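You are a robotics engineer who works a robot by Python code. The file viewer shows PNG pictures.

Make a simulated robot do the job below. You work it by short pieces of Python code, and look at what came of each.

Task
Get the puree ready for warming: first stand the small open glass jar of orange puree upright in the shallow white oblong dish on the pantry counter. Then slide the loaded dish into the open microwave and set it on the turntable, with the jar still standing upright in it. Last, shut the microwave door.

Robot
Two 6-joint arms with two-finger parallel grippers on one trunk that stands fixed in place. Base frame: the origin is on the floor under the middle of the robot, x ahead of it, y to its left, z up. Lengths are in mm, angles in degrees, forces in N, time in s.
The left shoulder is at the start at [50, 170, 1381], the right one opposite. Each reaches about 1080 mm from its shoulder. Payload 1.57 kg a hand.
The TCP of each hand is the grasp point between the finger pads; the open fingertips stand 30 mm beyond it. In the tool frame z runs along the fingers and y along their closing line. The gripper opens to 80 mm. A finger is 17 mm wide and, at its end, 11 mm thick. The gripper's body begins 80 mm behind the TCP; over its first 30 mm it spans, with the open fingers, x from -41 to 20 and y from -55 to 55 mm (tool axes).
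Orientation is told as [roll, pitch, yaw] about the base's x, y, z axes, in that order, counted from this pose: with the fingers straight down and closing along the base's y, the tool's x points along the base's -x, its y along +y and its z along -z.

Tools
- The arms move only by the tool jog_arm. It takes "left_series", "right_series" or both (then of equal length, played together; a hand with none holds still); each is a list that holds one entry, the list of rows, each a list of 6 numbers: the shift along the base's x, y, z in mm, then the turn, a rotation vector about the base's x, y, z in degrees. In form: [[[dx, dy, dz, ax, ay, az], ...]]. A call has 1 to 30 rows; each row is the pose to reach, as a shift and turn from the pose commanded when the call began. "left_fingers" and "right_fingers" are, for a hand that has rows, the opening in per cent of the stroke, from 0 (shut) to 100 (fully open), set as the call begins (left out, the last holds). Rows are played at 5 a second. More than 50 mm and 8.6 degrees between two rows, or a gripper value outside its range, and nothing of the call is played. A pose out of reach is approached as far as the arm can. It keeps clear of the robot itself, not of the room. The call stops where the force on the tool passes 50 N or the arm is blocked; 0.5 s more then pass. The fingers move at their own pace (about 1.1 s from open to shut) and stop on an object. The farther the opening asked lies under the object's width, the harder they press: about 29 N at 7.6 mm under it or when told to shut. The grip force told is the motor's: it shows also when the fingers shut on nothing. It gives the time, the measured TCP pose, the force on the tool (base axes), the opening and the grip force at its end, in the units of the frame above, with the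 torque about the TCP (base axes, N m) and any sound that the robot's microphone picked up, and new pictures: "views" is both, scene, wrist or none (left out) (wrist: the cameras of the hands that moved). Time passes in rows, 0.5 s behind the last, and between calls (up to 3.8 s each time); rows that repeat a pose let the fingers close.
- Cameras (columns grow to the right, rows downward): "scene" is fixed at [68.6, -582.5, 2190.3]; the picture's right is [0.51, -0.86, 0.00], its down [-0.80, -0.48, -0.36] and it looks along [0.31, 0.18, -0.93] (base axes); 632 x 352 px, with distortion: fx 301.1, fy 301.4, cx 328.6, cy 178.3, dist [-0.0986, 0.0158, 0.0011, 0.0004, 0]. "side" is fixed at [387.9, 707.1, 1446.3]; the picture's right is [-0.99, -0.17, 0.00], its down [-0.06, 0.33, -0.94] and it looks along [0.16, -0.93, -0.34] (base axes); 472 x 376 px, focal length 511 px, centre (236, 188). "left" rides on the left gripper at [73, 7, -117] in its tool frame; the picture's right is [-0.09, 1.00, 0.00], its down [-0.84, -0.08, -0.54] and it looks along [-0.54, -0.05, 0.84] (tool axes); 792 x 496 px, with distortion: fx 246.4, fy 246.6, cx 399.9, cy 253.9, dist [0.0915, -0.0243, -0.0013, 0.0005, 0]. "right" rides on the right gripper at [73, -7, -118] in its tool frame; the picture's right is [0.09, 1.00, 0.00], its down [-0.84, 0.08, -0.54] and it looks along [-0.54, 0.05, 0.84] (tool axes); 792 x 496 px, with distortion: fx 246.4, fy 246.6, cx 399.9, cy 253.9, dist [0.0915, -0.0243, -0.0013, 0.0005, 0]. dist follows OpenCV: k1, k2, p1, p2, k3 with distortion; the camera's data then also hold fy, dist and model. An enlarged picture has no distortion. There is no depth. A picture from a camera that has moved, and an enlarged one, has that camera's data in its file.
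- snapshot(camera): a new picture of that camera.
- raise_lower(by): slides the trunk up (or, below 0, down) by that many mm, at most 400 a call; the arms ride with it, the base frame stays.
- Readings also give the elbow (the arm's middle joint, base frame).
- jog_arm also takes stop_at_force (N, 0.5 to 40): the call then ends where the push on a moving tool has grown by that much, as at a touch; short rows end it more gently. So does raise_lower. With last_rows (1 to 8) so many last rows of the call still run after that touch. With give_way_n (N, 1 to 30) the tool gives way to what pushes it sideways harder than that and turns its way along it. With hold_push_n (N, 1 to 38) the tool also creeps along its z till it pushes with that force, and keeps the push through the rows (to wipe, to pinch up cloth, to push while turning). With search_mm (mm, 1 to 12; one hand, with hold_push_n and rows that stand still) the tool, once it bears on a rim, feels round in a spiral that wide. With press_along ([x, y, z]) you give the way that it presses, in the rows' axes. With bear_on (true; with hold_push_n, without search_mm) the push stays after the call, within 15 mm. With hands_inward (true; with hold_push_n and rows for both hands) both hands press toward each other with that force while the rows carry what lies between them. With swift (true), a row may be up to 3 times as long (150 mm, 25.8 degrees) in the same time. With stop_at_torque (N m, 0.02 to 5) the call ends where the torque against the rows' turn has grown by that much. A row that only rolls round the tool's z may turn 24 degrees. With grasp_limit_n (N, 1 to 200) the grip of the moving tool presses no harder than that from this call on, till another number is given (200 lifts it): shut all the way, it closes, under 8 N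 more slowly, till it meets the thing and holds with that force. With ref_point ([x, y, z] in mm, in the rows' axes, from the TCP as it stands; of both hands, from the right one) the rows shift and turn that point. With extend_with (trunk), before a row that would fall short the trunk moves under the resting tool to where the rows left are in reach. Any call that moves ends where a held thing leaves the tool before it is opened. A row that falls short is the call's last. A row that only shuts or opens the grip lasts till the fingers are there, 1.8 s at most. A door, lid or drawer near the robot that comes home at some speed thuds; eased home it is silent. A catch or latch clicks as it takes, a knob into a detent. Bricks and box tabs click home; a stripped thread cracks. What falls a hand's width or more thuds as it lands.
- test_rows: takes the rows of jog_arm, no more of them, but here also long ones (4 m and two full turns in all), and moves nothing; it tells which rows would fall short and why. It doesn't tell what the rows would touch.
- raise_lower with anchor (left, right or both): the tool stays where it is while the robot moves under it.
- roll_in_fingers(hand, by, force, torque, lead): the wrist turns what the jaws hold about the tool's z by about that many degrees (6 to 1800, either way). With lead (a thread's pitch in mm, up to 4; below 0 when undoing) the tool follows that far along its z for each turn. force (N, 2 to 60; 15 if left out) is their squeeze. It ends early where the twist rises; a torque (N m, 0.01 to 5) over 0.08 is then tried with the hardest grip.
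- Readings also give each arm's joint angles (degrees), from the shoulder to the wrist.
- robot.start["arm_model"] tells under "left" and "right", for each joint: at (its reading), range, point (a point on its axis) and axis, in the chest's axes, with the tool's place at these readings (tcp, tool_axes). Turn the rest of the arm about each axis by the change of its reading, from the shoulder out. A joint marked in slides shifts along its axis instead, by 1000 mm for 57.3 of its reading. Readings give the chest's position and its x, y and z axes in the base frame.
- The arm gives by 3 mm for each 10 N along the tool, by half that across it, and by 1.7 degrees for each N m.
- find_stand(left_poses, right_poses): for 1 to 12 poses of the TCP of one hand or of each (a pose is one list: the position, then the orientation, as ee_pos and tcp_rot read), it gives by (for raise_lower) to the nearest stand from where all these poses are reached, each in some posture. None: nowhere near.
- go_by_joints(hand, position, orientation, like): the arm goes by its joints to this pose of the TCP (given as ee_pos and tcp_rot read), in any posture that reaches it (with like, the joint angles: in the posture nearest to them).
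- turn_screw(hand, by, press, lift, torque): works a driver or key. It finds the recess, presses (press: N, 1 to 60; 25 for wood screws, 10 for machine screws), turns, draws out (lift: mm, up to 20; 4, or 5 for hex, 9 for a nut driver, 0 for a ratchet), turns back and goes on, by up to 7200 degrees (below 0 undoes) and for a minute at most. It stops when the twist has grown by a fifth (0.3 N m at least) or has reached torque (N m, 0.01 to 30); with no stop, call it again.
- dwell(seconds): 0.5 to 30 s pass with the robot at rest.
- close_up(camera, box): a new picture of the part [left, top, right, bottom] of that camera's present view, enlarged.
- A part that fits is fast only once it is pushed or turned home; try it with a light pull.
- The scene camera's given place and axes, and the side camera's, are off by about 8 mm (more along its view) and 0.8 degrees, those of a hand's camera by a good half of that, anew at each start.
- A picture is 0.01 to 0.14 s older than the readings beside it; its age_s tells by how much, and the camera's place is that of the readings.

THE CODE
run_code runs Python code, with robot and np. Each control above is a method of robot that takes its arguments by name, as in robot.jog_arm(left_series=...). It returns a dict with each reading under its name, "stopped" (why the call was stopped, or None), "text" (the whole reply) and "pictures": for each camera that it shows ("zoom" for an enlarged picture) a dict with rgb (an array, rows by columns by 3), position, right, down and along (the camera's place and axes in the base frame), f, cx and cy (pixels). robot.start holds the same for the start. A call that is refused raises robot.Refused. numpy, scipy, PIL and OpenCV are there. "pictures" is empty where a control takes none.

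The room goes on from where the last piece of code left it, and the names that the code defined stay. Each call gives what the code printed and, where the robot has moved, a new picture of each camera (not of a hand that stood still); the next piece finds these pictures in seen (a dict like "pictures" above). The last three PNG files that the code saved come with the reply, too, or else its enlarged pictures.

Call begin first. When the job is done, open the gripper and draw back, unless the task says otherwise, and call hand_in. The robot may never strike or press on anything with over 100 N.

Request:
begin()

```text
The code runs in /workdir/runs/start0.
t: 0.0
left_ee_pos: [700.3, -109.2, 1159.8]
left_tcp_rot: [0.1, 0.0, 0.0]
left_ft_force: [0.6, 0.1, 0.3]
left_moment: [0.03, -0.01, -0.01]
left_gripper_width: 80.1
left_grip_force: 0.0
left_joint angles: [-23.2, 0.0, 7.7, 9.9, 0.0, -90.0, 23.2]
left_elbow: [607.2, -69.7, 1380.5]
right_ee_pos: [205.5, -636.6, 1158.3]
right_tcp_rot: [0.2, 0.1, 0.0]
right_ft_force: [-1.2, -0.3, 0.7]
right_moment: [-0.04, 0.0, 0.01]
right_gripper_width: 79.9
right_grip_force: 0.0
right_joint angles: [71.6, 0.0, 3.2, 2.0, 0.0, -90.0, -71.6]
right_elbow: [172.7, -542.4, 1381.3]
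trunk travel left (down, up): [-886.0, 84.0]
chest position: [-0.4, -0.5, 1380.4]
chest axes: [[1.0, 0.0, -0.0001], [0.0, 1.0, 0.001], [0.0001, -0.001, 1.0]]
at 0 s; pictures: scene, right, left, side
```

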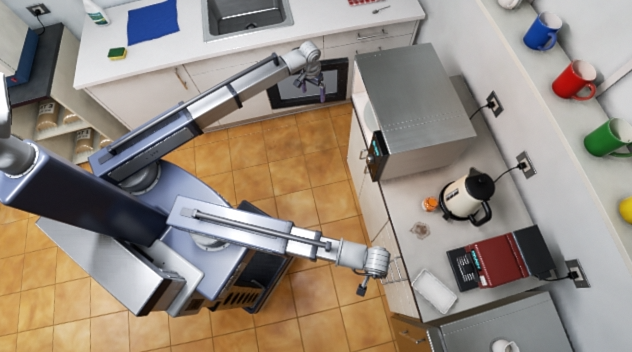

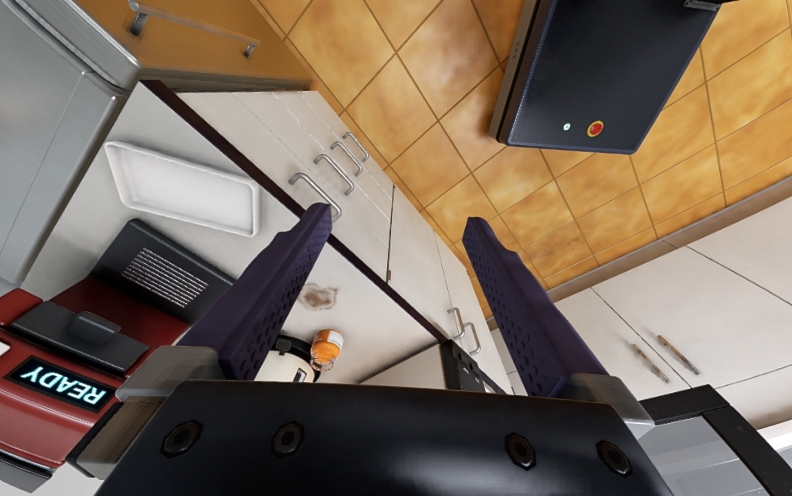

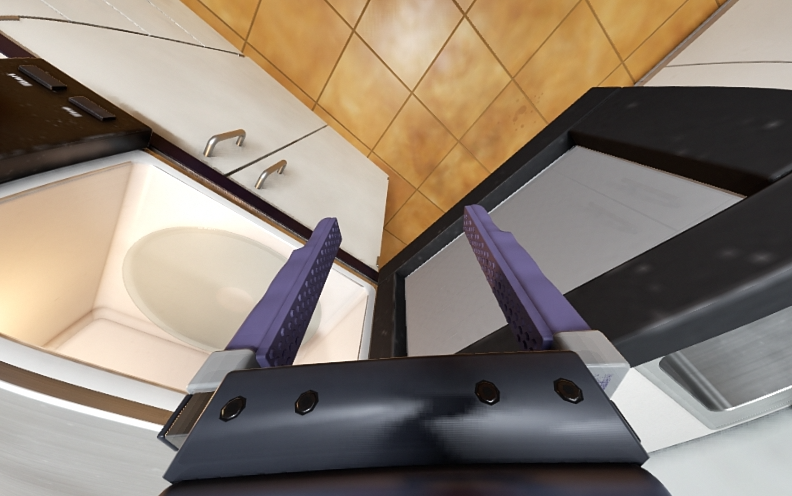

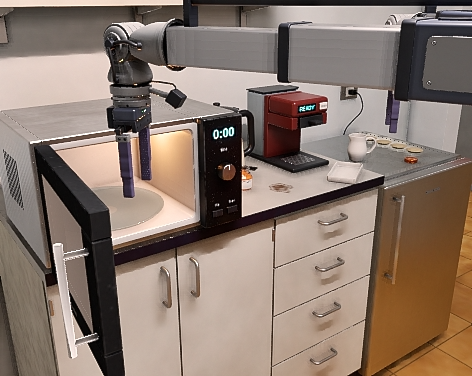

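```python
import json
s=robot.start
for k,v in s.items():
    if k not in('pictures',): print(k, v)
for k,p in s['pictures'].items():
    print(k,{a:(b if a!='rgb' else b.shape) for a,b in p.items()})
r1=robot.close_up(camera='scene',box=[340,130,560,330])
r2=robot.close_up(camera='side',box=[180,80,400,260])
r3=robot.close_up(camera='side',box=[0,90,260,376])
print({a:(b if a!='rgb' else b.shape) for a,b in r1['pictures']['zoom'].items()})
```

```text
stopped None
text t: 0.0
left_ee_pos: [700.3, -109.2, 1159.8]
left_tcp_rot: [0.1, 0.0, 0.0]
left_ft_force: [0.6, 0.1, 0.3]
left_moment: [0.03, -0.01, -0.01]
left_gripper_width: 80.1
left_grip_force: 0.0
left_joint angles: [-23.2, 0.0, 7.7, 9.9, 0.0, -90.0, 23.2]
left_elbow: [607.2, -69.7, 1380.5]
right_ee_pos: [205.5, -636.6, 1158.3]
right_tcp_rot: [0.2, 0.1, 0.0]
right_ft_force: [-1.2, -0.3, 0.7]
right_moment: [-0.04, 0.0, 0.01]
right_gripper_width: 79.9
right_grip_force: 0.0
right_joint angles: [71.6, 0.0, 3.2, 2.0, 0.0, -90.0, -71.6]
right_elbow: [172.7, -542.4, 1381.3]
trunk travel left (down, up): [-886.0, 84.0]
chest position: [-0.4, -0.5, 1380.4]
chest axes: [[1.0, 0.0, -0.0001], [0.0, 1.0, 0.001], [0.0001, -0.001, 1.0]]
t 0.0
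left_ee_pos [700.3, -109.2, 1159.8]
left_tcp_rot [0.1, 0.0, 0.0]
left_ft_force [0.6, 0.1, 0.3]
left_moment [0.03, -0.01, -0.01]
left_gripper_width 80.1
left_grip_force 0.0
left_joint angles [-23.2, 0.0, 7.7, 9.9, 0.0, -90.0, 23.2]
left_elbow [607.2, -69.7, 1380.5]
right_ee_pos [205.5, -636.6, 1158.3]
right_tcp_rot [0.2, 0.1, 0.0]
right_ft_force [-1.2, -0.3, 0.7]
right_moment [-0.04, 0.0, 0.01]
right_gripper_width 79.9
right_grip_force 0.0
right_joint angles [71.6, 0.0, 3.2, 2.0, 0.0, -90.0, -71.6]
right_elbow [172.7, -542.4, 1381.3]
trunk travel left (down, up) [-886.0, 84.0]
chest position [-0.4, -0.5, 1380.4]
chest axes [[1.0, 0.0, -0.0001], [0.0, 1.0, 0.001], [0.0001, -0.001, 1.0]]
arm_model {'left': {'at': [-23.23, 0.0, 7.68, 9.93, 0.0, -90.0, 23.22], 'range': [[-107.0, 107.0], [0.0, 0.0], [0.0, 14.0], [0.0, 14.0], [-164.0, 164.0], [-115.0, 115.0], [-172.0, 172.0]], 'point': [[49.9, 171.3, -109.5], [49.9, 171.4, 0.5], [430.3, 8.2, 0.7], [607.9, -68.0, 0.8], [607.9, -68.0, 0.8], [699.8, -107.5, 0.8], [699.8, -107.5, -64.2]], 'axis': [[-0.0001, 0.001, 1.0], [0.0, 0.0, 0.0], [0.919, -0.3944, 0.0005], [0.919, -0.3944, 0.0005], [-0.919, 0.3944, -0.0005], [-0.3944, -0.919, 0.0009], [-0.0001, 0.001, 1.0]], 'slides': [False, False, True, True, False, False, False], 'tcp': [699.8, -107.7, -219.2], 'tool_axes': [[-1.0, 0.0, -0.0001], [0.0, 1.0, -0.001], [0.0001, -0.001, -1.0]]}, 'right': {'at': [71.62, 0.0, 3.23, 2.01, 0.0, -90.0, -71.62], 'range': [[-107.0, 107.0], [0.0, 0.0], [0.0, 14.0], [0.0, 14.0], [-164.0, 164.0], [-115.0, 115.0], [-172.0, 172.0]], 'point': [[49.9, -168.7, -109.1], [49.9, -168.6, 0.9], [156.0, -487.8, 1.2], [173.3, -540.0, 1.2], [173.3, -540.0, 1.2], [204.9, -634.9, 1.4], [204.9, -635.0, -63.7]], 'axis': [[0.0001, -0.001, -1.0], [0.0, 0.0, 0.0], [0.3154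, -0.949, 0.001], [0.3154, -0.949, 0.001], [0.3154, -0.949, 0.001], [-0.949, -0.3153, 0.0003], [0.0, -0.001, -1.0]], 'slides': [False, False, True, True, False, False, False], 'tcp': [204.9, -635.1, -218.7], 'tool_axes': [[-1.0, 0.0001, 0.0], [0.0, 1.0, -0.001], [0.0, -0.001, -1.0]]}}
scene {'position': array([  68.6, -582.5, 2190.3]), 'right': array([ 0.5126, -0.8586,  0.    ]), 'down': array([-0.8009, -0.4782, -0.3604]), 'along': array([ 0.3094,  0.1847, -0.9328]), 'f': 301.1, 'cx': 328.6, 'cy': 178.3, 'fy': 301.4, 'dist': array([-0.0986,  0.0158,  0.0011,  0.0004,  0.    ]), 'model': 'radial', 'age_s': 0.08, 'rgb': (352, 632, 3)}
right {'position': array([ 131.4, -644. , 1277. ]), 'right': array([-0.0928,  0.9957,  0.0012]), 'down': array([0.8364, 0.0774, 0.5427]), 'along': array([ 0.5402,  0.0514, -0.84  ]), 'f': 246.4, 'cx': 399.9, 'cy': 253.9, 'fy': 246.6, 'dist': array([ 0.0915, -0.0243, -0.0013,  0.0005,  0.    ]), 'model': 'radial', 'age_s': 0.067, 'rgb': (496, 792, 3)}
left {'position': array([ 627.9, -103.6, 1277.5]), 'right': array([0.0927, 0.9956, 0.0014]), 'down': array([ 0.8358, -0.0786,  0.5434]), 'along': array([ 0.5412, -0.0493, -0.8395]), 'f': 246.4, 'cx': 399.9, 'cy': 253.9, 'fy': 246.6, 'dist': array([ 0.0915, -0.0243, -0.0013,  0.0005,  0.    ]), 'model': 'radial', 'age_s': 0.073, 'rgb': (496, 792, 3)}
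side {'position': array([ 387.9,  707.1, 1446.3]), 'right': array([-0.9859, -0.1675,  0.    ]), 'down': array([-0.0569,  0.3349, -0.9405]), 'along': array([ 0.1575, -0.9272, -0.3397]), 'f': 510.6, 'cx': 236.0, 'cy': 188.0, 'age_s': 0.083, 'rgb': (376, 472, 3)}
{'position': array([  68.6, -582.5, 2190.3]), 'right': array([ 0.5126, -0.8586,  0.    ]), 'down': array([-0.8009, -0.4782, -0.3604]), 'along': array([ 0.3094,  0.1847, -0.9328]), 'f': 489.2, 'cx': 102.3, 'cy': 83.8, 'age_s': 0.08, 'rgb': (351, 632, 3)}
at 0 s; pictures: 002_zoom.png, 003_zoom.png, 004_zoom.png
```

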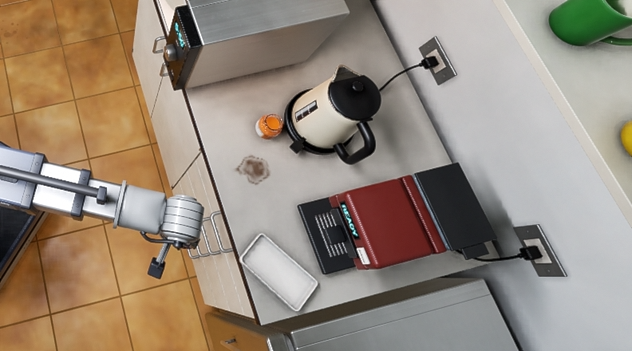

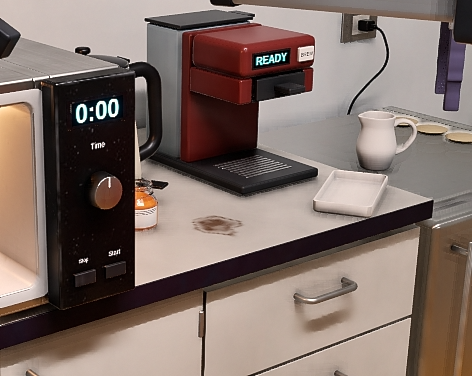

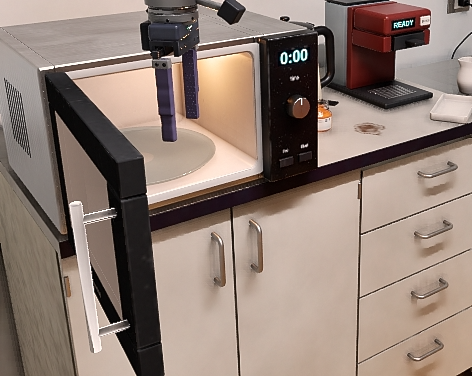

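```python
import cv2
from PIL import Image
from scipy.spatial.transform import Rotation as Rot
np.set_printoptions(precision=1,suppress=True,linewidth=150)
def K(p): return np.array([[p['f'],0,p['cx']],[0,p.get('fy',p['f']),p['cy']],[0,0,1.]])
def D(p): return np.array(p['dist'],float) if 'dist' in p else np.zeros(5)
def RM(p): return np.array([p['right'],p['down'],p['along']],float)
def ray(p,u,v):
    x=cv2.undistortPointsIter(np.array([[[u,v]]],float),K(p),D(p),None,None,(3,100,1e-9))[0,0]
    d=RM(p).T@np.array([x[0],x[1],1]); return np.array(p['position'],float),d/np.linalg.norm(d)
def onz(p,u,v,z):
    o,d=ray(p,u,v); return o+d*(z-o[2])/d[2]
def proj(p,X):
    X=np.atleast_2d(np.array(X,float)); c=(RM(p)@(X-p['position']).T).T
    uv,_=cv2.projectPoints(c,np.zeros(3),np.zeros(3),K(p),D(p)); return uv[:,0]
def tri(*obs):
    A=np.zeros((3,3));b=np.zeros(3);rs=[]
    for p,u,v in obs:
        o,d=ray(p,u,v);M=np.eye(3)-np.outer(d,d);A+=M;b+=M@o;rs.append((M,o))
    X=np.linalg.solve(A,b); return X,np.array([np.linalg.norm(M@(X-o)) for M,o in rs])
S=robot.start['pictures']
z1=r1['pictures']['zoom'];z2=r2['pictures']['zoom'];z3=r3['pictures']['zoom']
# counter corner near fridge
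print('corner',tri((z1,259,325),(z2,433,199),(S['right'],139,81)))
print('stain',tri((z1,254,169),(z2,217,225),(S['right'],316,297)))
print('jar',tri((z1,268,127),(z2,140,208),(S['right'],327,348)))
print('dish c',tri((z1,279,272),(z2,352,190),(S['right'],188,190)))
print(robot.test_rows(right_series=[[[0,0,-30,0,0,0],[0,0,-100,0,0,0],[0,0,-200,0,0,0]]])['text'])
print(robot.test_rows(right_series=[[[0,0,30,0,0,0],[0,0,100,0,0,0]]])['text'])
```

```text
corner (array([ 163.8, -956.1,  906.9]), array([5.3, 9.7, 8.4]))
stain (array([ 496.2, -788.9,  903. ]), array([7.1, 6.1, 9.2]))
jar (array([ 610. , -767. ,  932.8]), array([9.7, 4. , 9.6]))
dish c (array([ 292.2, -946.2,  915.7]), array([ 4.6, 10.1, 11.2]))
right hand would fall short: row 1, 2, 3 (row 1: the arm can't take that pose from this posture; short by 30.0 mm and 0.0 degrees; the last pose is in reach with the trunk moved by -200.0 mm; with extend_with the robot looks for a place from which the rows are in reach)
right hand would fall short: row 1, 2 (row 1: the arm can't take that pose from this posture; short by 30.0 mm and 0.0 degrees; no clear posture reaches the last pose from here; with extend_with the robot looks for a place from which the rows are in reach)
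at 0 s; pictures: scene, side
```

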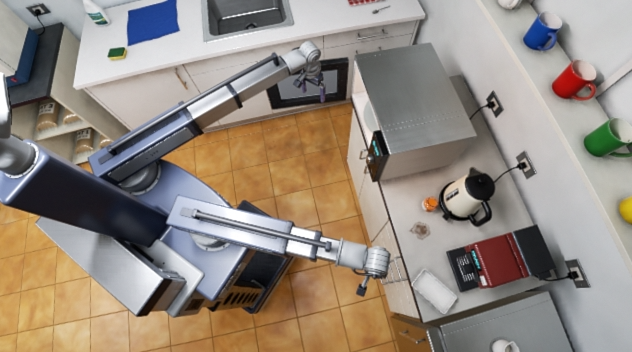

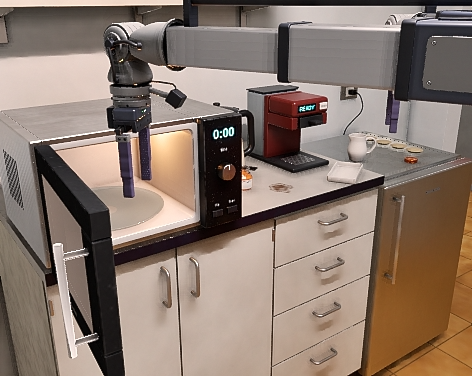

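```python
def zoom(cam,box,name=None):
    r=robot.close_up(camera=cam,box=box); p=r['pictures']['zoom']; return p
z4=zoom('scene',[250,20,490,200])
z5=zoom('side',[0,90,130,376])
sc=S['scene']
for nm,(u,v) in dict(cornerR=(259,325),edge1=(225,215),edge2=(186,92),wallR=(497,262)).items():
    print(nm,onz(z1,u,v,900))
for nm,(u,v) in dict(a=(261,233),b=(239,259),c=(297,312),d=(320,284)).items():
    print('dish',nm,onz(z1,u,v,925))
```

```text
cornerR [ 160.1 -961.4  900. ]
edge1 [ 348.3 -781.7  900. ]
edge2 [ 595.9 -541.6  900. ]
wallR [  591.5 -1409.8   900. ]
dish a [ 349.4 -873.3  925. ]
dish b [ 266.2 -852.4  925. ]
dish c [  229.3 -1019.3   925. ]
dish d [  314.3 -1042.9   925. ]
at 0 s; pictures: 008_zoom.png, 009_zoom.png
```

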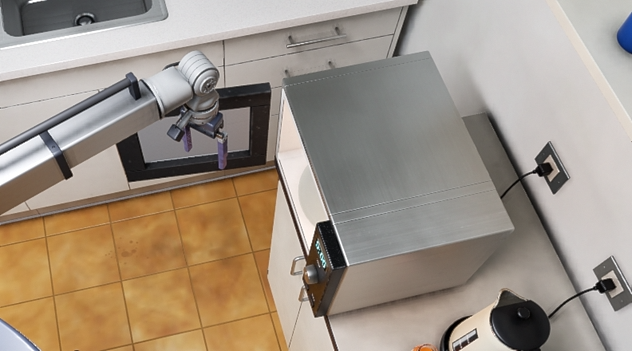

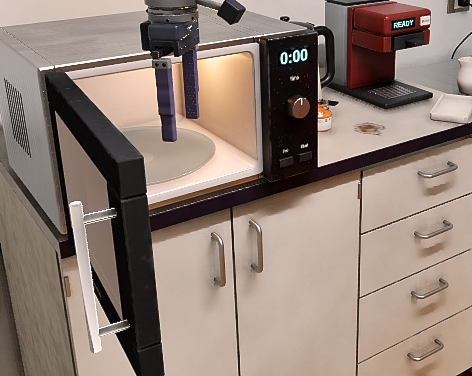

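```python
ang=np.radians(44.0)
E=np.array([np.cos(ang),np.sin(ang),0]);N=np.array([np.sin(ang),-np.cos(ang),0]);Z=np.array([0,0,1.])
def en(X): X=np.array(X,float); return np.array([X@E,X@N,X[2]])
def xyz(e,n,z): return e*E+n*N+z*Z
R0=np.diag([-1.,1,-1])
def Rof(rpy): return Rot.from_euler('xyz',rpy,degrees=True).as_matrix()@R0
def rpyof(R): return Rot.from_matrix(R@R0.T).as_euler('xyz',degrees=True)
st=dict(robot.start)
def upd(r):
    for k,v in r.items():
        if k not in('pictures','text'): st[k]=v
    return r
def pose(h): return np.array(st[h+'_ee_pos'],float),Rof(st[h+'_tcp_rot'])
L=220.0
SH={'left':np.array([49.5,170.8]),'right':np.array([49.5,-169.2])}
def wrist(h): p,R=pose(h); return p-L*R[:,2]
def brief(r,h=None):
    for k in r:
        if k in('pictures','text'): continue
        if h and (k.startswith('left') or k.startswith('right')) and not k.startswith(h): continue
        if k in ('chest axes',): continue
        print(' ',k,r[k])
lp=S['left'];sd=S['side']
def show(nm,t): print(nm,t[0],'en',en(t[0]),'res',t[1])
show('top right front',tri((z4,348,265),(z5,303,33)))
show('top left front',tri((z4,283,81),(z5,42,70)))
show('door top free end',tri((z4,117,128),(z5,143,160)))
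show('cav bottom right',tri((lp,140,152),(z5,262,178)))
show('panel bottom right',tri((z4,313,316),(z5,316,172)))
for nm,(u,v) in dict(a=(283,79),b=(428,51),c=(514,229),d=(348,265)).items():
    print(nm,en(onz(z4,u,v,1180)))
print(en([160.1,-961.4,900]),en([595.9,-541.6,900]))
print('jar',en([610,-767,933]),'dish',en([292,-946,915]))
print('shoulders',en([50,170,0]),en([50,-170,0]))
print('left tcp',en(pose('left')[0]))
```

```text
top right front [ 608.4 -530.6 1183.1] en [  69.1  804.3 1183.1] res [4.2 4.2]
top left front [ 948.4 -191.  1185.5] en [ 549.5  796.3 1185.5] res [1.7 1.7]
door top free end [ 666.8   79.3 1163.8] en [ 534.7  406.1 1163.8] res [11.6 11.6]
cav bottom right [ 674.5 -442.8  919.7] en [177.6 787.  919.7] res [3. 3.]
panel bottom right [ 581.2 -505.4  910.8] en [ 67.  767.2 910.8] res [1.3 1.3]
a [ 558.   798.7 1180. ]
b [ 561.7 1156.1 1180. ]
c [  67.3 1160.5 1180. ]
d [  66.7  802.2 1180. ]
[-552.7  802.8  900. ] [ 52.4 803.5 900. ]
jar [-94.  975.5 933. ] dish [-447.1  883.3  915. ]
shoulders [154.1 -87.6   0. ] [-82.1 157.    0. ]
left tcp [ 427.9  565.  1159.8]
at 0 s; pictures: none, as the robot has not moved
```

```python
from scipy.spatial.transform import Slerp
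def Rz(a): return Rot.from_euler('z',a,degrees=True).as_matrix()
def Rax(ax,a): ax=np.array(ax,float); return Rot.from_rotvec(ax/np.linalg.norm(ax)*np.radians(a)).as_matrix()
def ik(h,W,R,flip=False):
    d=W[:2]-SH[h]; rad=np.linalg.norm(d); az=np.degrees(np.arctan2(d[1],d[0]))
    # arm frame: x along arm. R = Rz(az) Rx(a5) Rax(-y,q6) Rx(a7) Rh ; Rh = tool along +x, tool x down
    Rh=np.array([[0,0,1],[0,1,0],[-1,0,0.]])
    M=Rz(az).T@R@Rh.T
    a,b,c=Rot.from_matrix(M).as_euler('XYX',degrees=True)  # b in 0..180 -> q6=-b
    if flip: a,b,c=(a+360)%360-180,-b,(c+360)%360-180
    if h=='right': return np.array([-az,rad,a,-b,c])
    return np.array([az,rad,-a,-b,-c])
def Rtool(az,pitch,roll=0,camtop=False):
    # tool z points to azimuth az, pitch deg below horizontal; roll about the horizontal forward axis
    R=Rz(az)@Rax([1,0,0],roll)@Rax([0,1,0],pitch-90)@R0
    if camtop: R=R@Rz(180)
    return R
def mkrows(h,Ws,Rs):
    p0,Rc=pose(h); z0=(p0-L*Rc[:,2])[2]; rows=[]
    for W,R in zip(Ws,Rs):
        p=np.array([W[0],W[1],z0])+L*R[:,2]
        rows.append([float(x) for x in np.r_[p-p0,np.degrees(Rot.from_matrix(R@Rc.T).as_rotvec())]])
    return rows
def plan(h,tcp=None,R=None,W=None,mm=30,deg=6,ease=True,polar=False):
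    p0,Rc=pose(h); W0=p0-L*Rc[:,2]
    if R is None: R=Rc
    if W is None: W=W0 if tcp is None else np.r_[tcp[0],tcp[1],0]-L*R[:,2]
    W=np.array([W[0],W[1],W0[2]])
    a=np.degrees(Rot.from_matrix(R@Rc.T).magnitude())
    dist=np.linalg.norm(W-W0)+L*np.linalg.norm(R[:,2]-Rc[:,2])
    n=max(1,int(np.ceil(max(dist/mm,a/deg)*(1.5 if ease else 1))))
    n=min(n,30)
    s=np.arange(1,n+1)/n
    if ease: s=s*s*(3-2*s)
    sl=Slerp([0,1],Rot.from_matrix([Rc,R])); Rs=sl(np.clip(s,0,1)).as_matrix()
    if polar:
        d0=W0[:2]-SH[h];d1=W[:2]-SH[h];a0=np.arctan2(d0[1],d0[0]);a1=np.arctan2(d1[1],d1[0])
        Ws=[np.r_[SH[h]+((1-t)*np.linalg.norm(d0)+t*np.linalg.norm(d1))*np.array([np.cos(a0+t*(a1-a0)),np.sin(a0+t*(a1-a0))]),W0[2]] for t in s]
    else: Ws=[W0+t*(W-W0) for t in s]
    return Ws,Rs
def rep(h):
    p,R=pose(h)
    print(h,'t',st['t'],'tcp',p,'en',en(p),'rpy',st[h+'_tcp_rot'],'W en',en(wrist(h)),'\n   F',st[h+'_ft_force'],'M',st[h+'_moment'],'w',st[h+'_gripper_width'],'gf',st[h+'_grip_force'],'q',st[h+'_joint angles'],'stopped',st.get('stopped'))
def extra(r):
    for k in r:
        if 'sound' in k or 'heard' in k: print('  !!',k,r[k])
    for l in r['text'].split('\n'):
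        if not l.startswith(('left_','right_','t:','chest','trunk travel')): print('  >>',l)
def move(h,tcp=None,R=None,W=None,mm=30,deg=6,ease=True,polar=False,fingers=None,test=True,**kw):
    Ws,Rs=plan(h,tcp,R,W,mm,deg,ease,polar); rows=mkrows(h,Ws,Rs)
    if test:
        t=robot.test_rows(**{h+'_series':[rows]})['text']
        if 'short' in t and 'would fall short' in t: print('TEST',t); return None
    a={h+'_series':[rows]}
    if fingers is not None: a[h+'_fingers']=fingers
    r=upd(robot.jog_arm(**a,**kw)); extra(r); rep(h); return r
def lift(by,h='right',**kw):
    r=upd(robot.raise_lower(by=float(by),**kw)); extra(r); rep(h); return r
def snap(c): 
    r=robot.snapshot(camera=c); return r['pictures'][c]
for h in('left','right'): print(ik(h,wrist(h),pose(h)[1]),st[h+'_joint angles'])
print(rpyof(Rtool(-46,90)),rpyof(Rtool(-46,60)))
r=move('left',W=xyz(350,560,0),R=Rtool(-46,90))
La=snap('left')
r=move('left',W=xyz(350,500,0),R=Rtool(-46,60))
Lb=snap('left')
Image.fromarray(La['rgb']).save('La.png')
```

```text
[-23.3 708.6  -0.1 -90.   23.3] [-23.2, 0.0, 7.7, 9.9, 0.0, -90.0, 23.2]
[ 71.5 493.6  -0.  -90.2 -71.5] [71.6, 0.0, 3.2, 2.0, 0.0, -90.0, -71.6]
[  0.   0. -46.] [  0. -30. -46.]
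  >> left joints allow a turn about the tool's z of: [150.0, -190.0]
left t 3.5 tcp [ 641.3 -158.6 1160.1] en [ 351.1  559.6 1160.1] rpy [0.1, 0.2, -45.9] W en [ 350.8  560.3 1380.1] 
   F [-0.7, -0.6, -0.1] M [0.0, -0.01, -0.01] w 80.1 gf 0.1 q [-29.1, 0.0, 6.8, 9.0, -0.2, -90.1, -16.8] stopped None
  >> left joints allow a turn about the tool's z of: [150.0, -190.0]
left t 5.7 tcp [ 674.8 -194.3 1189.6] en [ 350.4  608.5 1189.6] rpy [-0.2, -30.3, -45.8] W en [ 350.8  497.5 1379.5] 
   F [-0.2, -0.3, 0.1] M [0.02, 0.0, 0.0] w 80.1 gf 0.1 q [-27.4, 0.0, 5.1, 7.3, 10.6, -61.5, -21.3] stopped None
at 6 s; pictures: scene, left, side, La.png
```

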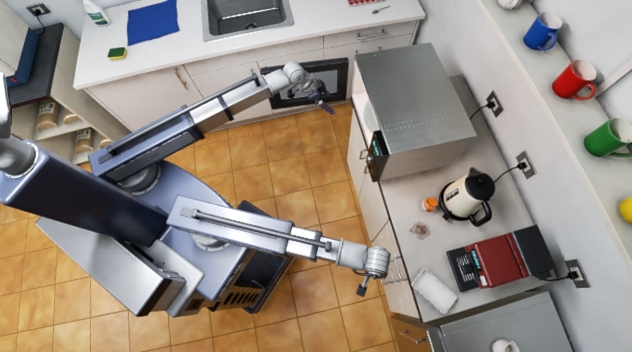

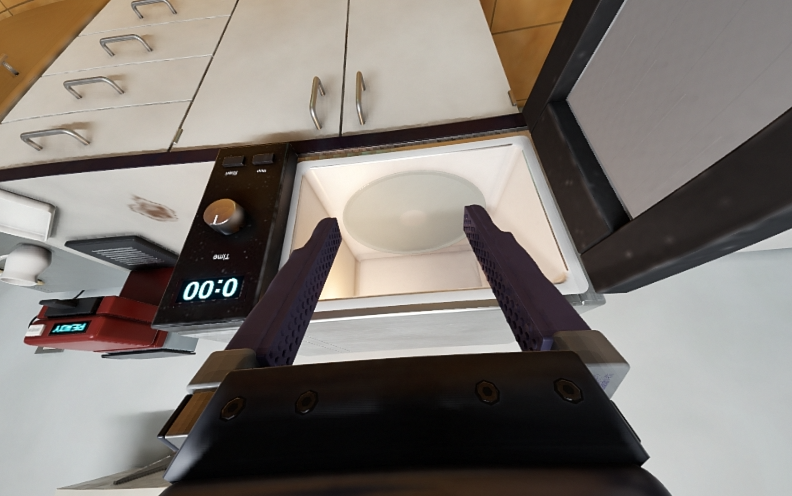

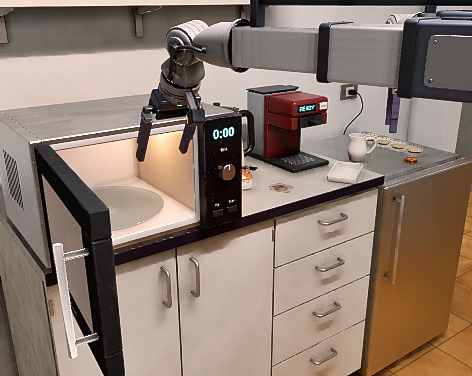

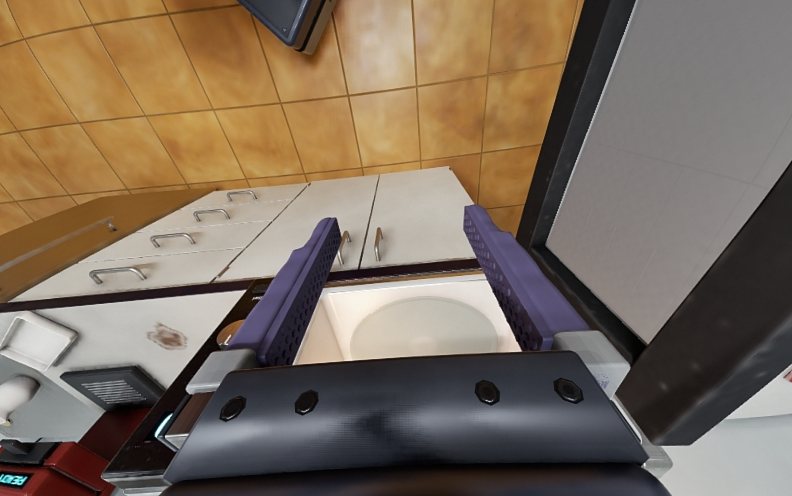

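```python
Lz1=zoom('left',[260,100,620,326])
r=lift(-150,'left')
r=move('left',W=xyz(350,540,0),R=Rtool(-46,50))
Lz2=zoom('left',[200,60,680,360])
Sz=zoom('side',[30,110,250,285])
```

```text
left t 7.9 tcp [ 673.3 -195.8 1039.7] en [ 348.3  608.6 1039.7] rpy [-0.1, -30.1, -46.0] W en [ 348.7  498.2 1230. ] 
   F [0.5, 0.7, 0.7] M [0.0, 0.03, 0.02] w 80.1 gf 0.1 q [-27.4, 0.0, 5.2, 7.3, 10.6, -61.5, -21.2] stopped None
  >> left joints allow a turn about the tool's z of: [150.0, -190.0]
left t 9.0 tcp [ 726.  -247.1 1060.4] en [ 350.6  682.1 1060.4] rpy [0.1, -39.9, -46.0] W en [ 350.2  541.  1229.2] 
   F [-0.6, -0.5, -0.1] M [-0.02, -0.01, 0.02] w 80.1 gf 0.1 q [-28.6, 0.0, 6.3, 8.4, 14.1, -52.2, -22.3] stopped None
at 9 s; pictures: scene, right, left, side, 017_zoom.png, 021_zoom.png, 022_zoom.png
```

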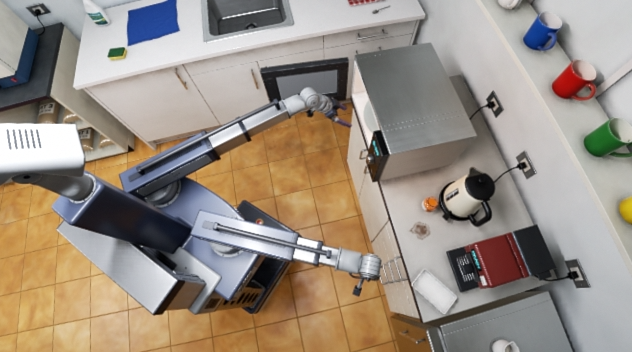

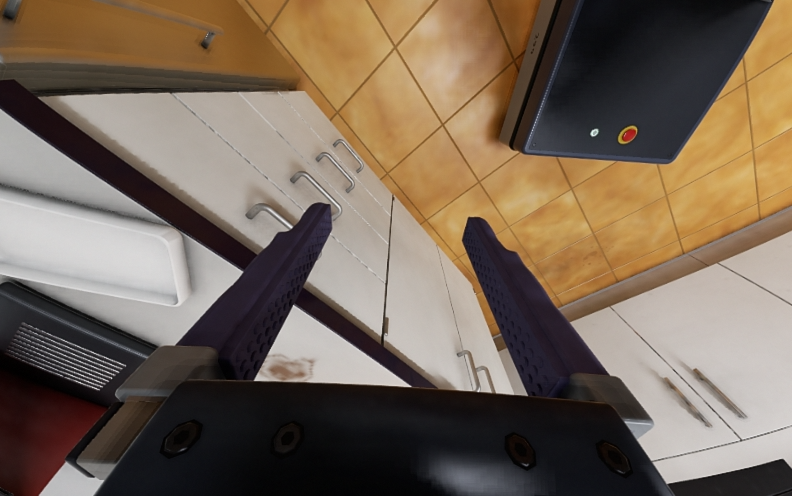

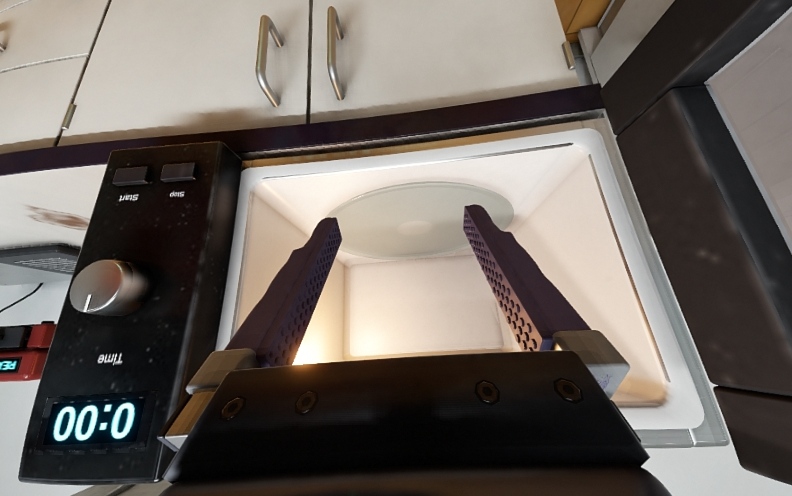

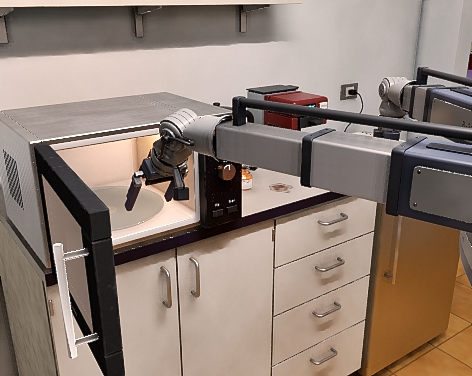

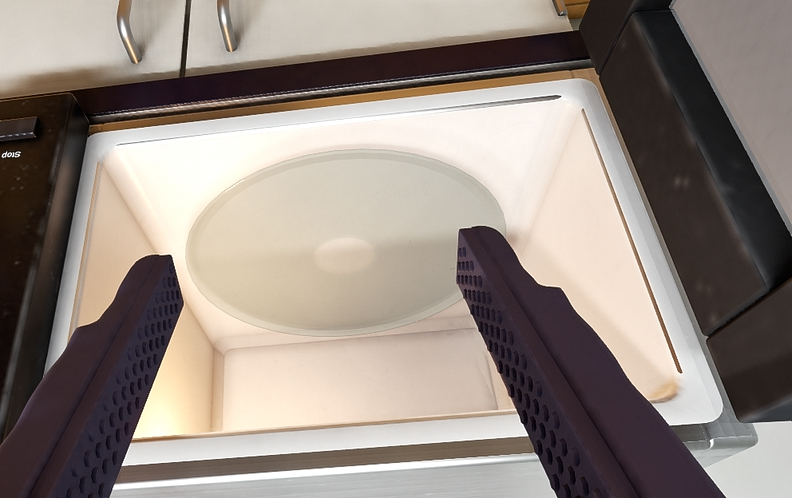

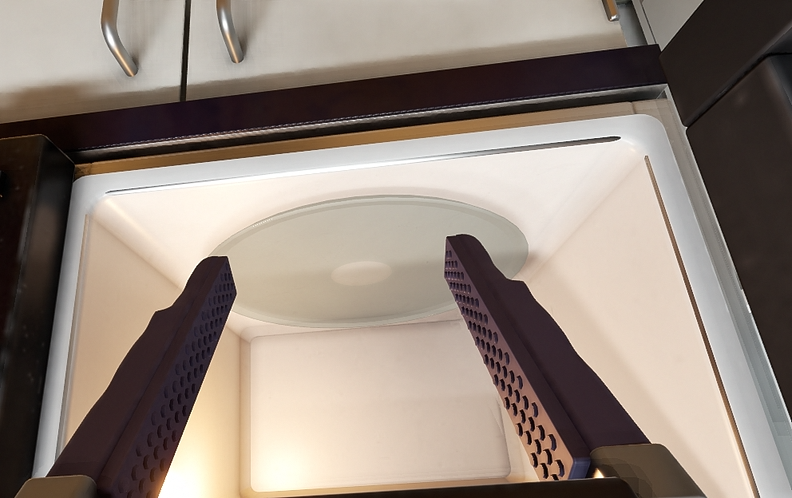

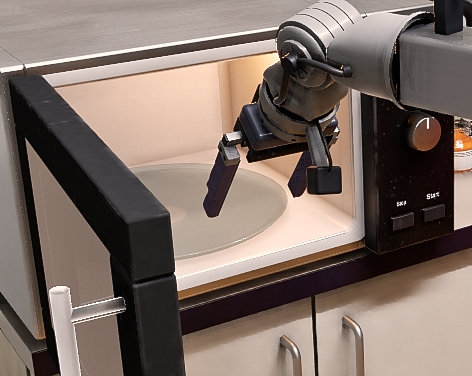

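```python
Lc=seen['left']
show('hub',tri((Lz1,345,255),(Lz2,361,273)))
show('bottom gap left end',tri((Lz1,562,97),(Lz2,620,138)))
show('bottom gap right end',tri((Lz1,118,144),(Lz2,106,192)))
show('left gap bottom',tri((Lz1,583,109),(Lz2,646,156)))
show('left gap top',tri((Lz1,682,373),(Lc,668,381)))
show('back bottom right',tri((Lz1,223,352),(Lz2,250,340)))
show('frame top left outer',tri((Lz1,757,443),(Lc,729,445)))
show('door top hinge inner',tri((Lz1,738,421),(Lc,741,467)))
def onn(p,u,v,n):
    o,d=ray(p,u,v); return o+d*(n-o@N)/(d@N)
for uv in[(230,436),(500,411),(660,400),(300,430)]: print('top inner edge',en(onn(Lz1,*uv,800)))
for uv in[(300,133),(500,103),(100,165),(85,260)]: print('frame',en(onn(Lz1,*uv,800)))
for z in(930,940,950):
  print(z,[en(onz(Lz1,*uv,z)) for uv in[(186,250),(360,149),(505,222),(330,336)]],[en(onz(Lz2,*uv,z)) for uv in[(380,195),(528,247),(320,328)]])
```

```text
hub [ 910.7 -417.3  942.4] en [365.2 932.8 942.4] res [0.8 0.8]
bottom gap left end [ 908.4 -191.8  940.5] en [520.3 769.  940.5] res [0.5 0.5]
bottom gap right end [ 685.4 -416.9  938.1] en [203.5 776.  938.1] res [0.9 0.9]
left gap bottom [ 914.3 -183.8  955.5] en [530.1 767.3 955.5] res [0.5 0.5]
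left gap top [ 920.3 -185.3 1147.8] en [ 533.3  772.6 1147.8] res [0.6 0.6]
back bottom right [ 914.2 -644.1  955.7] en [ 210.2 1098.3  955.7] res [2.5 2.5]
frame top left outer [ 936.5 -169.  1187.2] en [ 556.2  772.1 1187.2] res [1. 1.]
door top hinge inner [ 892.  -163.9 1185.3] en [ 527.8  737.6 1185.3] res [0.8 0.8]
top inner edge [ 285.6  800.  1156.8]
top inner edge [ 442.7  800.  1153. ]
top inner edge [ 532.4  800.  1153. ]
top inner edge [ 326.9  800.  1156.1]
frame [335.2 800.  917.9]
frame [490.8 800.  906.4]
frame [177.9 800.  931.6]
frame [ 178.8  800.  1021.2]
930 [array([211.3, 919.8, 930. ]), array([380.7, 810.4, 930. ]), array([516.3, 919. , 930. ]), array([ 339.9, 1126.6,  930. ])] [array([382.2, 821.1, 930. ]), array([527.7, 931.9, 930. ]), array([ 303.1, 1156.1,  930. ])]
940 [array([215.8, 906.5, 940. ]), array([379.9, 800.5, 940. ]), array([511.3, 905.8, 940. ]), array([ 340.4, 1107. ,  940. ])] [array([380.8, 805.7, 940. ]), array([518. , 910.2, 940. ]), array([ 306.3, 1121.6,  940. ])]
950 [array([220.2, 893.2, 950. ]), array([379.1, 790.5, 950. ]), array([506.4, 892.5, 950. ]), array([ 340.9, 1087.3,  950. ])] [array([379.4, 790.3, 950. ]), array([508.4, 888.5, 950. ]), array([ 309.4, 1087.1,  950. ])]
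at 9 s; pictures: none, as the robot has not moved
```

```python
for uv in[(75,88),(250,55),(425,17),(50,97),(120,140)]: X=onz(sc,*uv,900); print(uv,X,en(X))
r=move('left',W=xyz(330,300,0),R=Rtool(-35,90))
r=lift(150,'left')
r=move('left',W=np.r_[SH['left']+415*np.array([np.cos(np.radians(10)),np.sin(np.radians(10))]),0],R=Rtool(0,90),polar=True)
```

```text
(75, 88) [ 229.3 1203.5  900. ] [1001.  -706.5  900. ]
(250, 55) [907.8 433.3 900. ] [954.  318.9 900. ]
(425, 17) [1703.1 -291.   900. ] [1023.  1392.4  900. ]
(50, 97) [ 108.6 1299.6  900. ] [ 980.9 -859.4  900. ]
(120, 140) [131.3 695.  900. ] [ 577.3 -408.7  900. ]
  >> left joints allow a turn about the tool's z of: [150.0, -180.0]
left t 13.3 tcp [ 447.1   14.8 1010.2] en [ 331.9  299.9 1010.2] rpy [-0.3, -0.1, -34.9] W en [ 333.   299.3 1230.2] 
   F [-0.3, -0.5, -0.6] M [0.03, -0.01, 0.03] w 80.1 gf 0.0 q [-21.1, 0.0, 0.1, 1.3, 0.4, -90.0, -13.9] stopped None
left t 15.6 tcp [ 446.5   13.9 1159.9] en [ 330.8  300.2 1159.9] rpy [-0.3, -0.2, -35.1] W en [ 331.8  299.2 1379.9] 
   F [0.3, -0.4, -0.2] M [-0.02, 0.0, 0.0] w 80.1 gf 0.1 q [-21.1, 0.0, 0.1, 1.3, 0.4, -90.0, -14.0] stopped None
  >> left joints allow a turn about the tool's z of: [160.0, -180.0]
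left t 18.5 tcp [ 458.   243.8 1160.1] en [ 498.8  142.8 1160.1] rpy [0.0, 0.1, -0.1] W en [ 499.1  143.  1380.1] 
   F [-0.2, -1.0, -0.2] M [-0.01, -0.01, -0.03] w 80.1 gf 0.2 q [10.4, 0.0, 0.1, 0.7, 0.0, -90.1, -10.4] stopped None
at 19 s; pictures: scene, right, left, side
```

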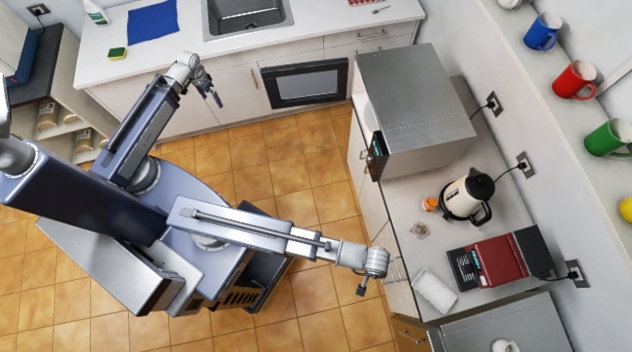

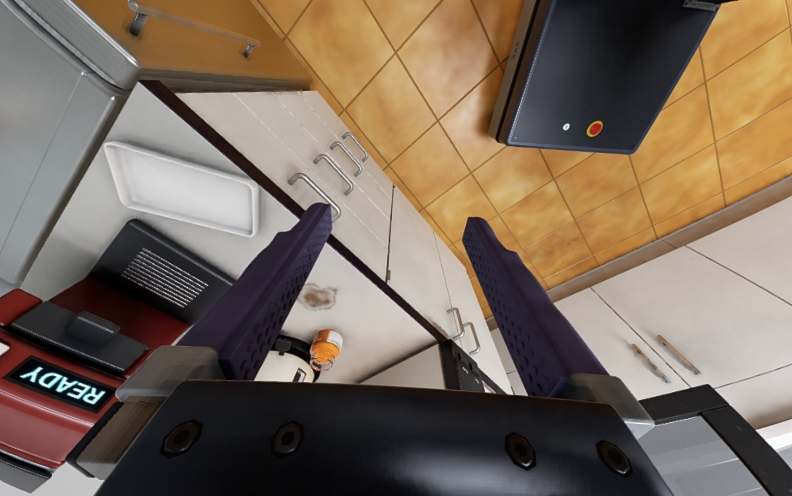

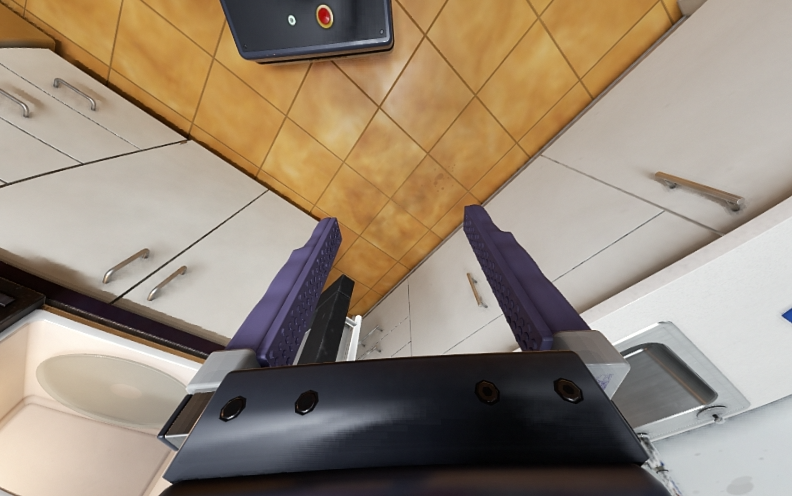

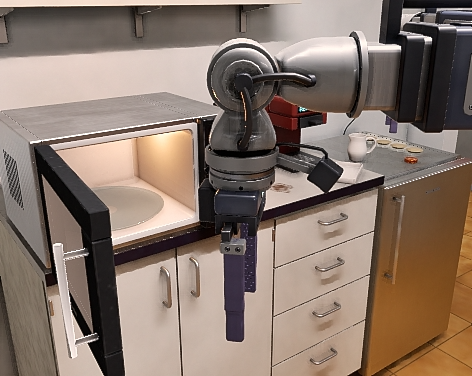

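```python
R0s=S['right']
show('tray front left',tri((z1,297,206),(z2,245,188)))
show('tray front right',tri((z1,325,275),(z2,318,168)))
show('READY',tri((z1,350,220),(z2,272,59),(R0s,62,385)))
show('kettle knob',tri((z1,358,86),(z2,83,50)))
show('fridge corner', tri((z1,268,338),(z2,428,225)))
r=move('right',W=np.array([285,-880,0]),R=Rtool(-102,90))
Ra=zoom('right',[220,60,580,286])
```

```text
tray front left [ 462.8 -926.   922.1] en [-310.4  987.6  922.1] res [5.4 5.4]
tray front right [  346.2 -1046.9   925.2] en [-478.1  993.6  925.2] res [6.8 6.8]
READY [ 432.8 -978.4 1118. ] en [-368.3 1004.5 1118. ] res [5.4 5.6 4.6]
kettle knob [ 716.2 -881.  1143.5] en [ -96.8 1131.3 1143.5] res [4.2 4.2]
fridge corner [  158.9 -1009.6   847.5] en [-587.   836.7  847.5] res [10.3 10.3]
  >> right joints allow a turn about the tool's z of: [140.0, -200.0]
right t 24.0 tcp [ 284.2 -880.5 1161.1] en [-407.2  830.8 1161.1] rpy [-0.1, 0.3, -102.0] W en [-408.   831.8 1381.1] 
   F [-0.5, 0.5, 0.3] M [-0.02, -0.04, 0.02] w 79.9 gf 0.1 q [71.7, 0.0, 10.5, 9.4, 0.0, -90.1, 30.1] stopped None
at 24 s; pictures: scene, right, side, 032_zoom.png
```

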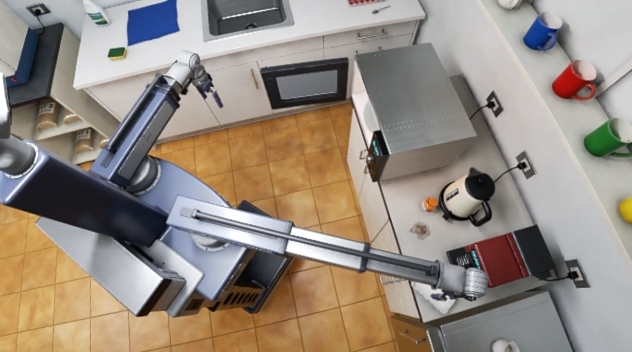

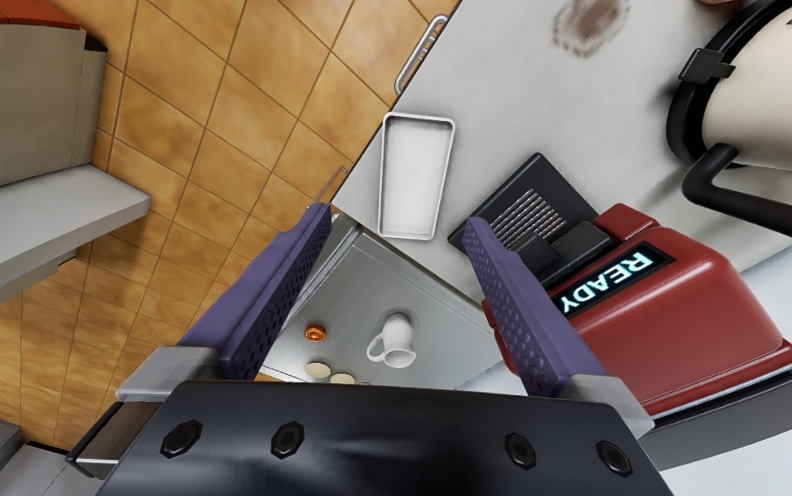

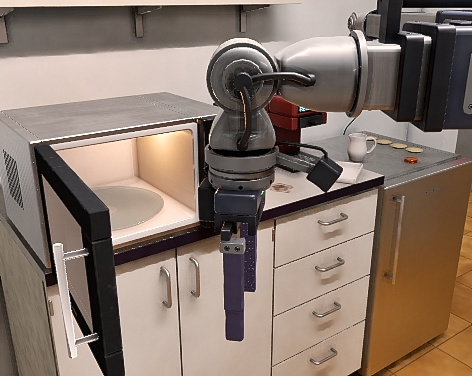

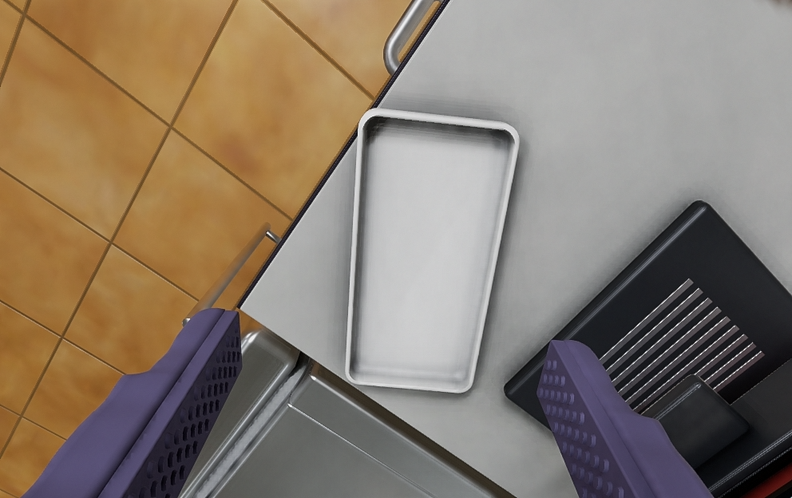

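```python
r=lift(-150)
Rb=zoom('right',[200,60,640,336]); Rbf=snap('right')
r=move('right',W=np.array([215,-880,0]),R=Rtool(-12,90))
Rc_=zoom('right',[180,60,620,336]); Rcf=snap('right')
```

```text
right t 26.2 tcp [ 284.3 -880.3 1010. ] en [-407.   830.7 1010. ] rpy [-0.1, 0.1, -101.7] W en [-407.1  831.3 1230. ] 
   F [-1.1, -0.1, 0.0] M [-0.04, -0.01, 0.01] w 79.9 gf 0.0 q [71.7, 0.0, 10.5, 9.4, 0.0, -90.1, 30.2] stopped None
  >> right joints allow a turn about the tool's z of: [230.0, -100.0]
right t 31.2 tcp [ 215.4 -880.8 1008.8] en [-456.9  783.2 1008.8] rpy [-0.1, 0.0, -12.3] W en [-456.6  783.  1228.8] 
   F [-0.1, 0.0, 0.6] M [0.02, -0.03, -0.01] w 79.9 gf 0.0 q [76.8, 0.0, 9.9, 8.9, -0.1, -89.8, -64.5] stopped None
at 31 s; pictures: scene, right, left, side, 035_zoom.png, 039_zoom.png
```

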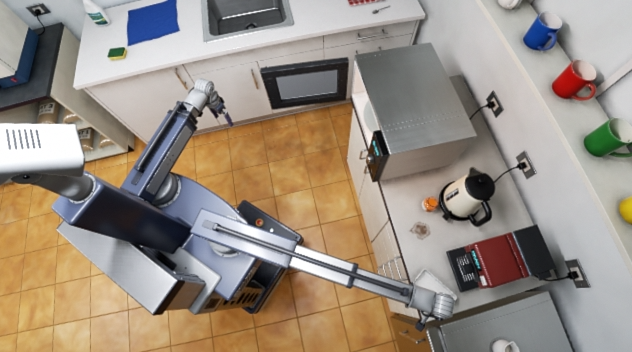

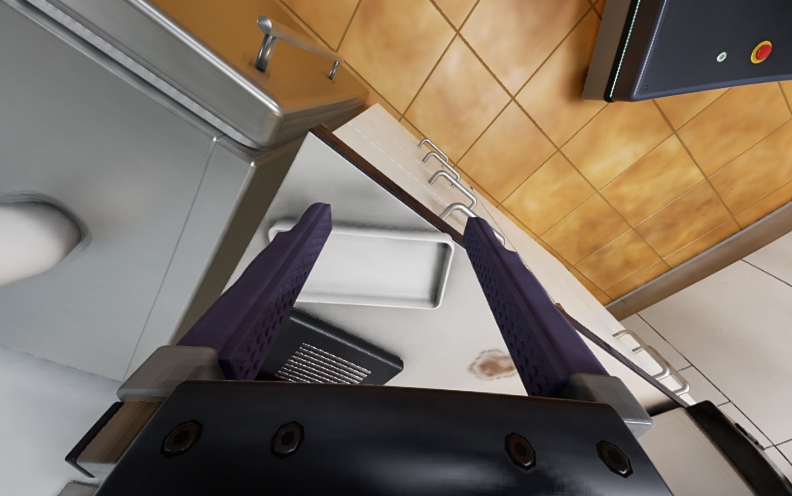

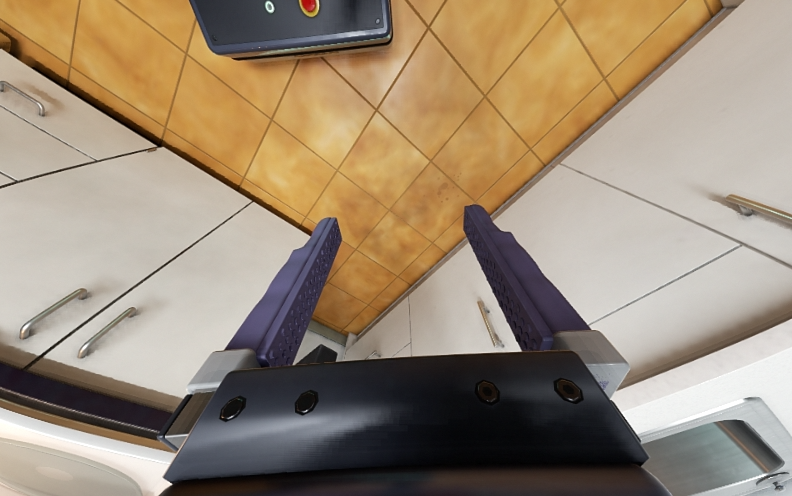

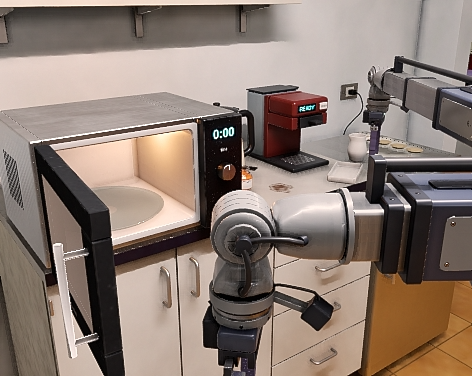

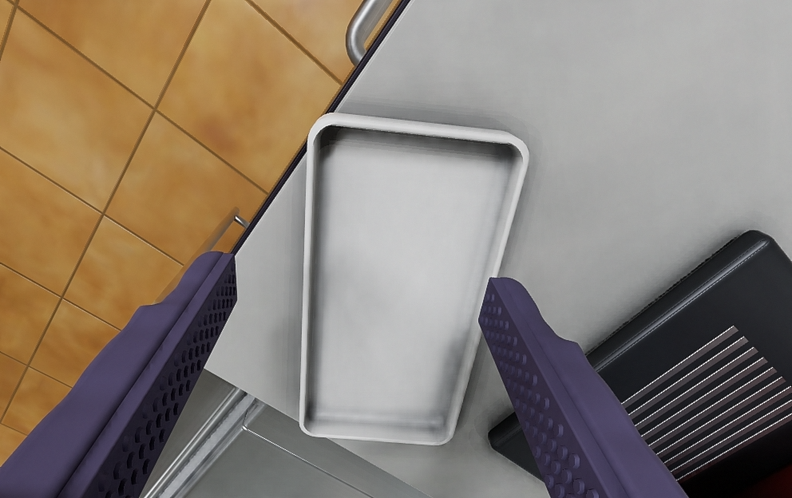

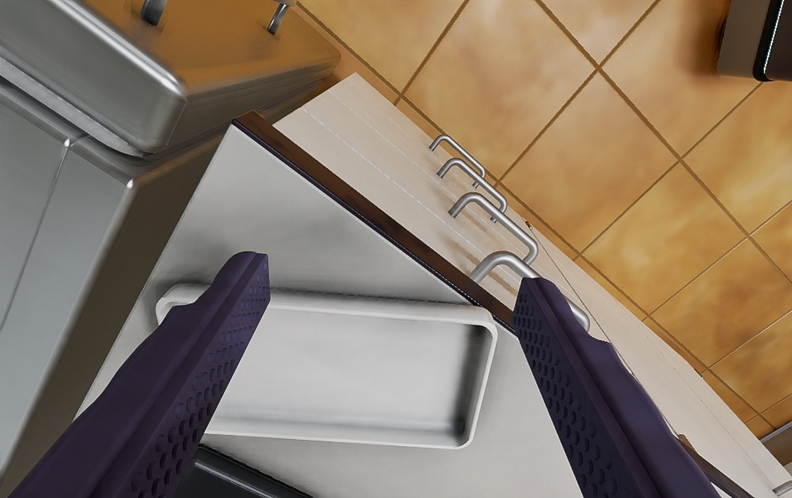

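```python
from scipy.optimize import least_squares
show('counter corner',tri((Ra,240,307),(Rc_,232,123),(R0s,139,81)))
show('tray corner',tri((Ra,702,200),(Rb,755,230)))
show('rim near left corner',tri((Ra,364,114),(Rb,315,120),(Rc_,492,314)))
show('rim near right corner',tri((Ra,515,128),(Rb,524,141),(Rc_,468,444)))
show('rim far left corner',tri((Ra,349,380),(Rb,304,431),(Rc_,162,298)))
show('rim far right corner',tri((Ra,469,389),(Rb,447,441)))
def crop(p,box,name,s=3):
    im=Image.fromarray(p['rgb']).crop(box); im=im.resize((im.width*s,im.height*s),Image.BICUBIC); im.save(name)
crop(Rb,(280,90,560,460),'b.png',3)
crop(Rc_,(140,260,520,460),'c.png',3)
```

```text
counter corner [ 162.3 -946.4  900.5] en [-540.6  793.5  900.5] res [7. 2. 5.]
tray corner [ 469.5 -900.8  914.9] en [-288.   974.2  914.9] res [0.5 0.5]
rim near left corner [ 270.2 -832.8  904.6] en [-384.1  786.7  904.6] res [1.2 1.9 1.8]
rim near right corner [ 357.6 -849.9  914. ] en [-333.2  859.8  914. ] res [1.8 0.7 2.4]
rim far left corner [  234.5 -1000.9   916.9] en [-526.6  882.9  916.9] res [3.4 1.3 2.3]
rim far right corner [  320.7 -1008.2   929.1] en [-469.6  948.   929.1] res [1. 1.]
at 31 s; pictures: b.png, c.png
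```

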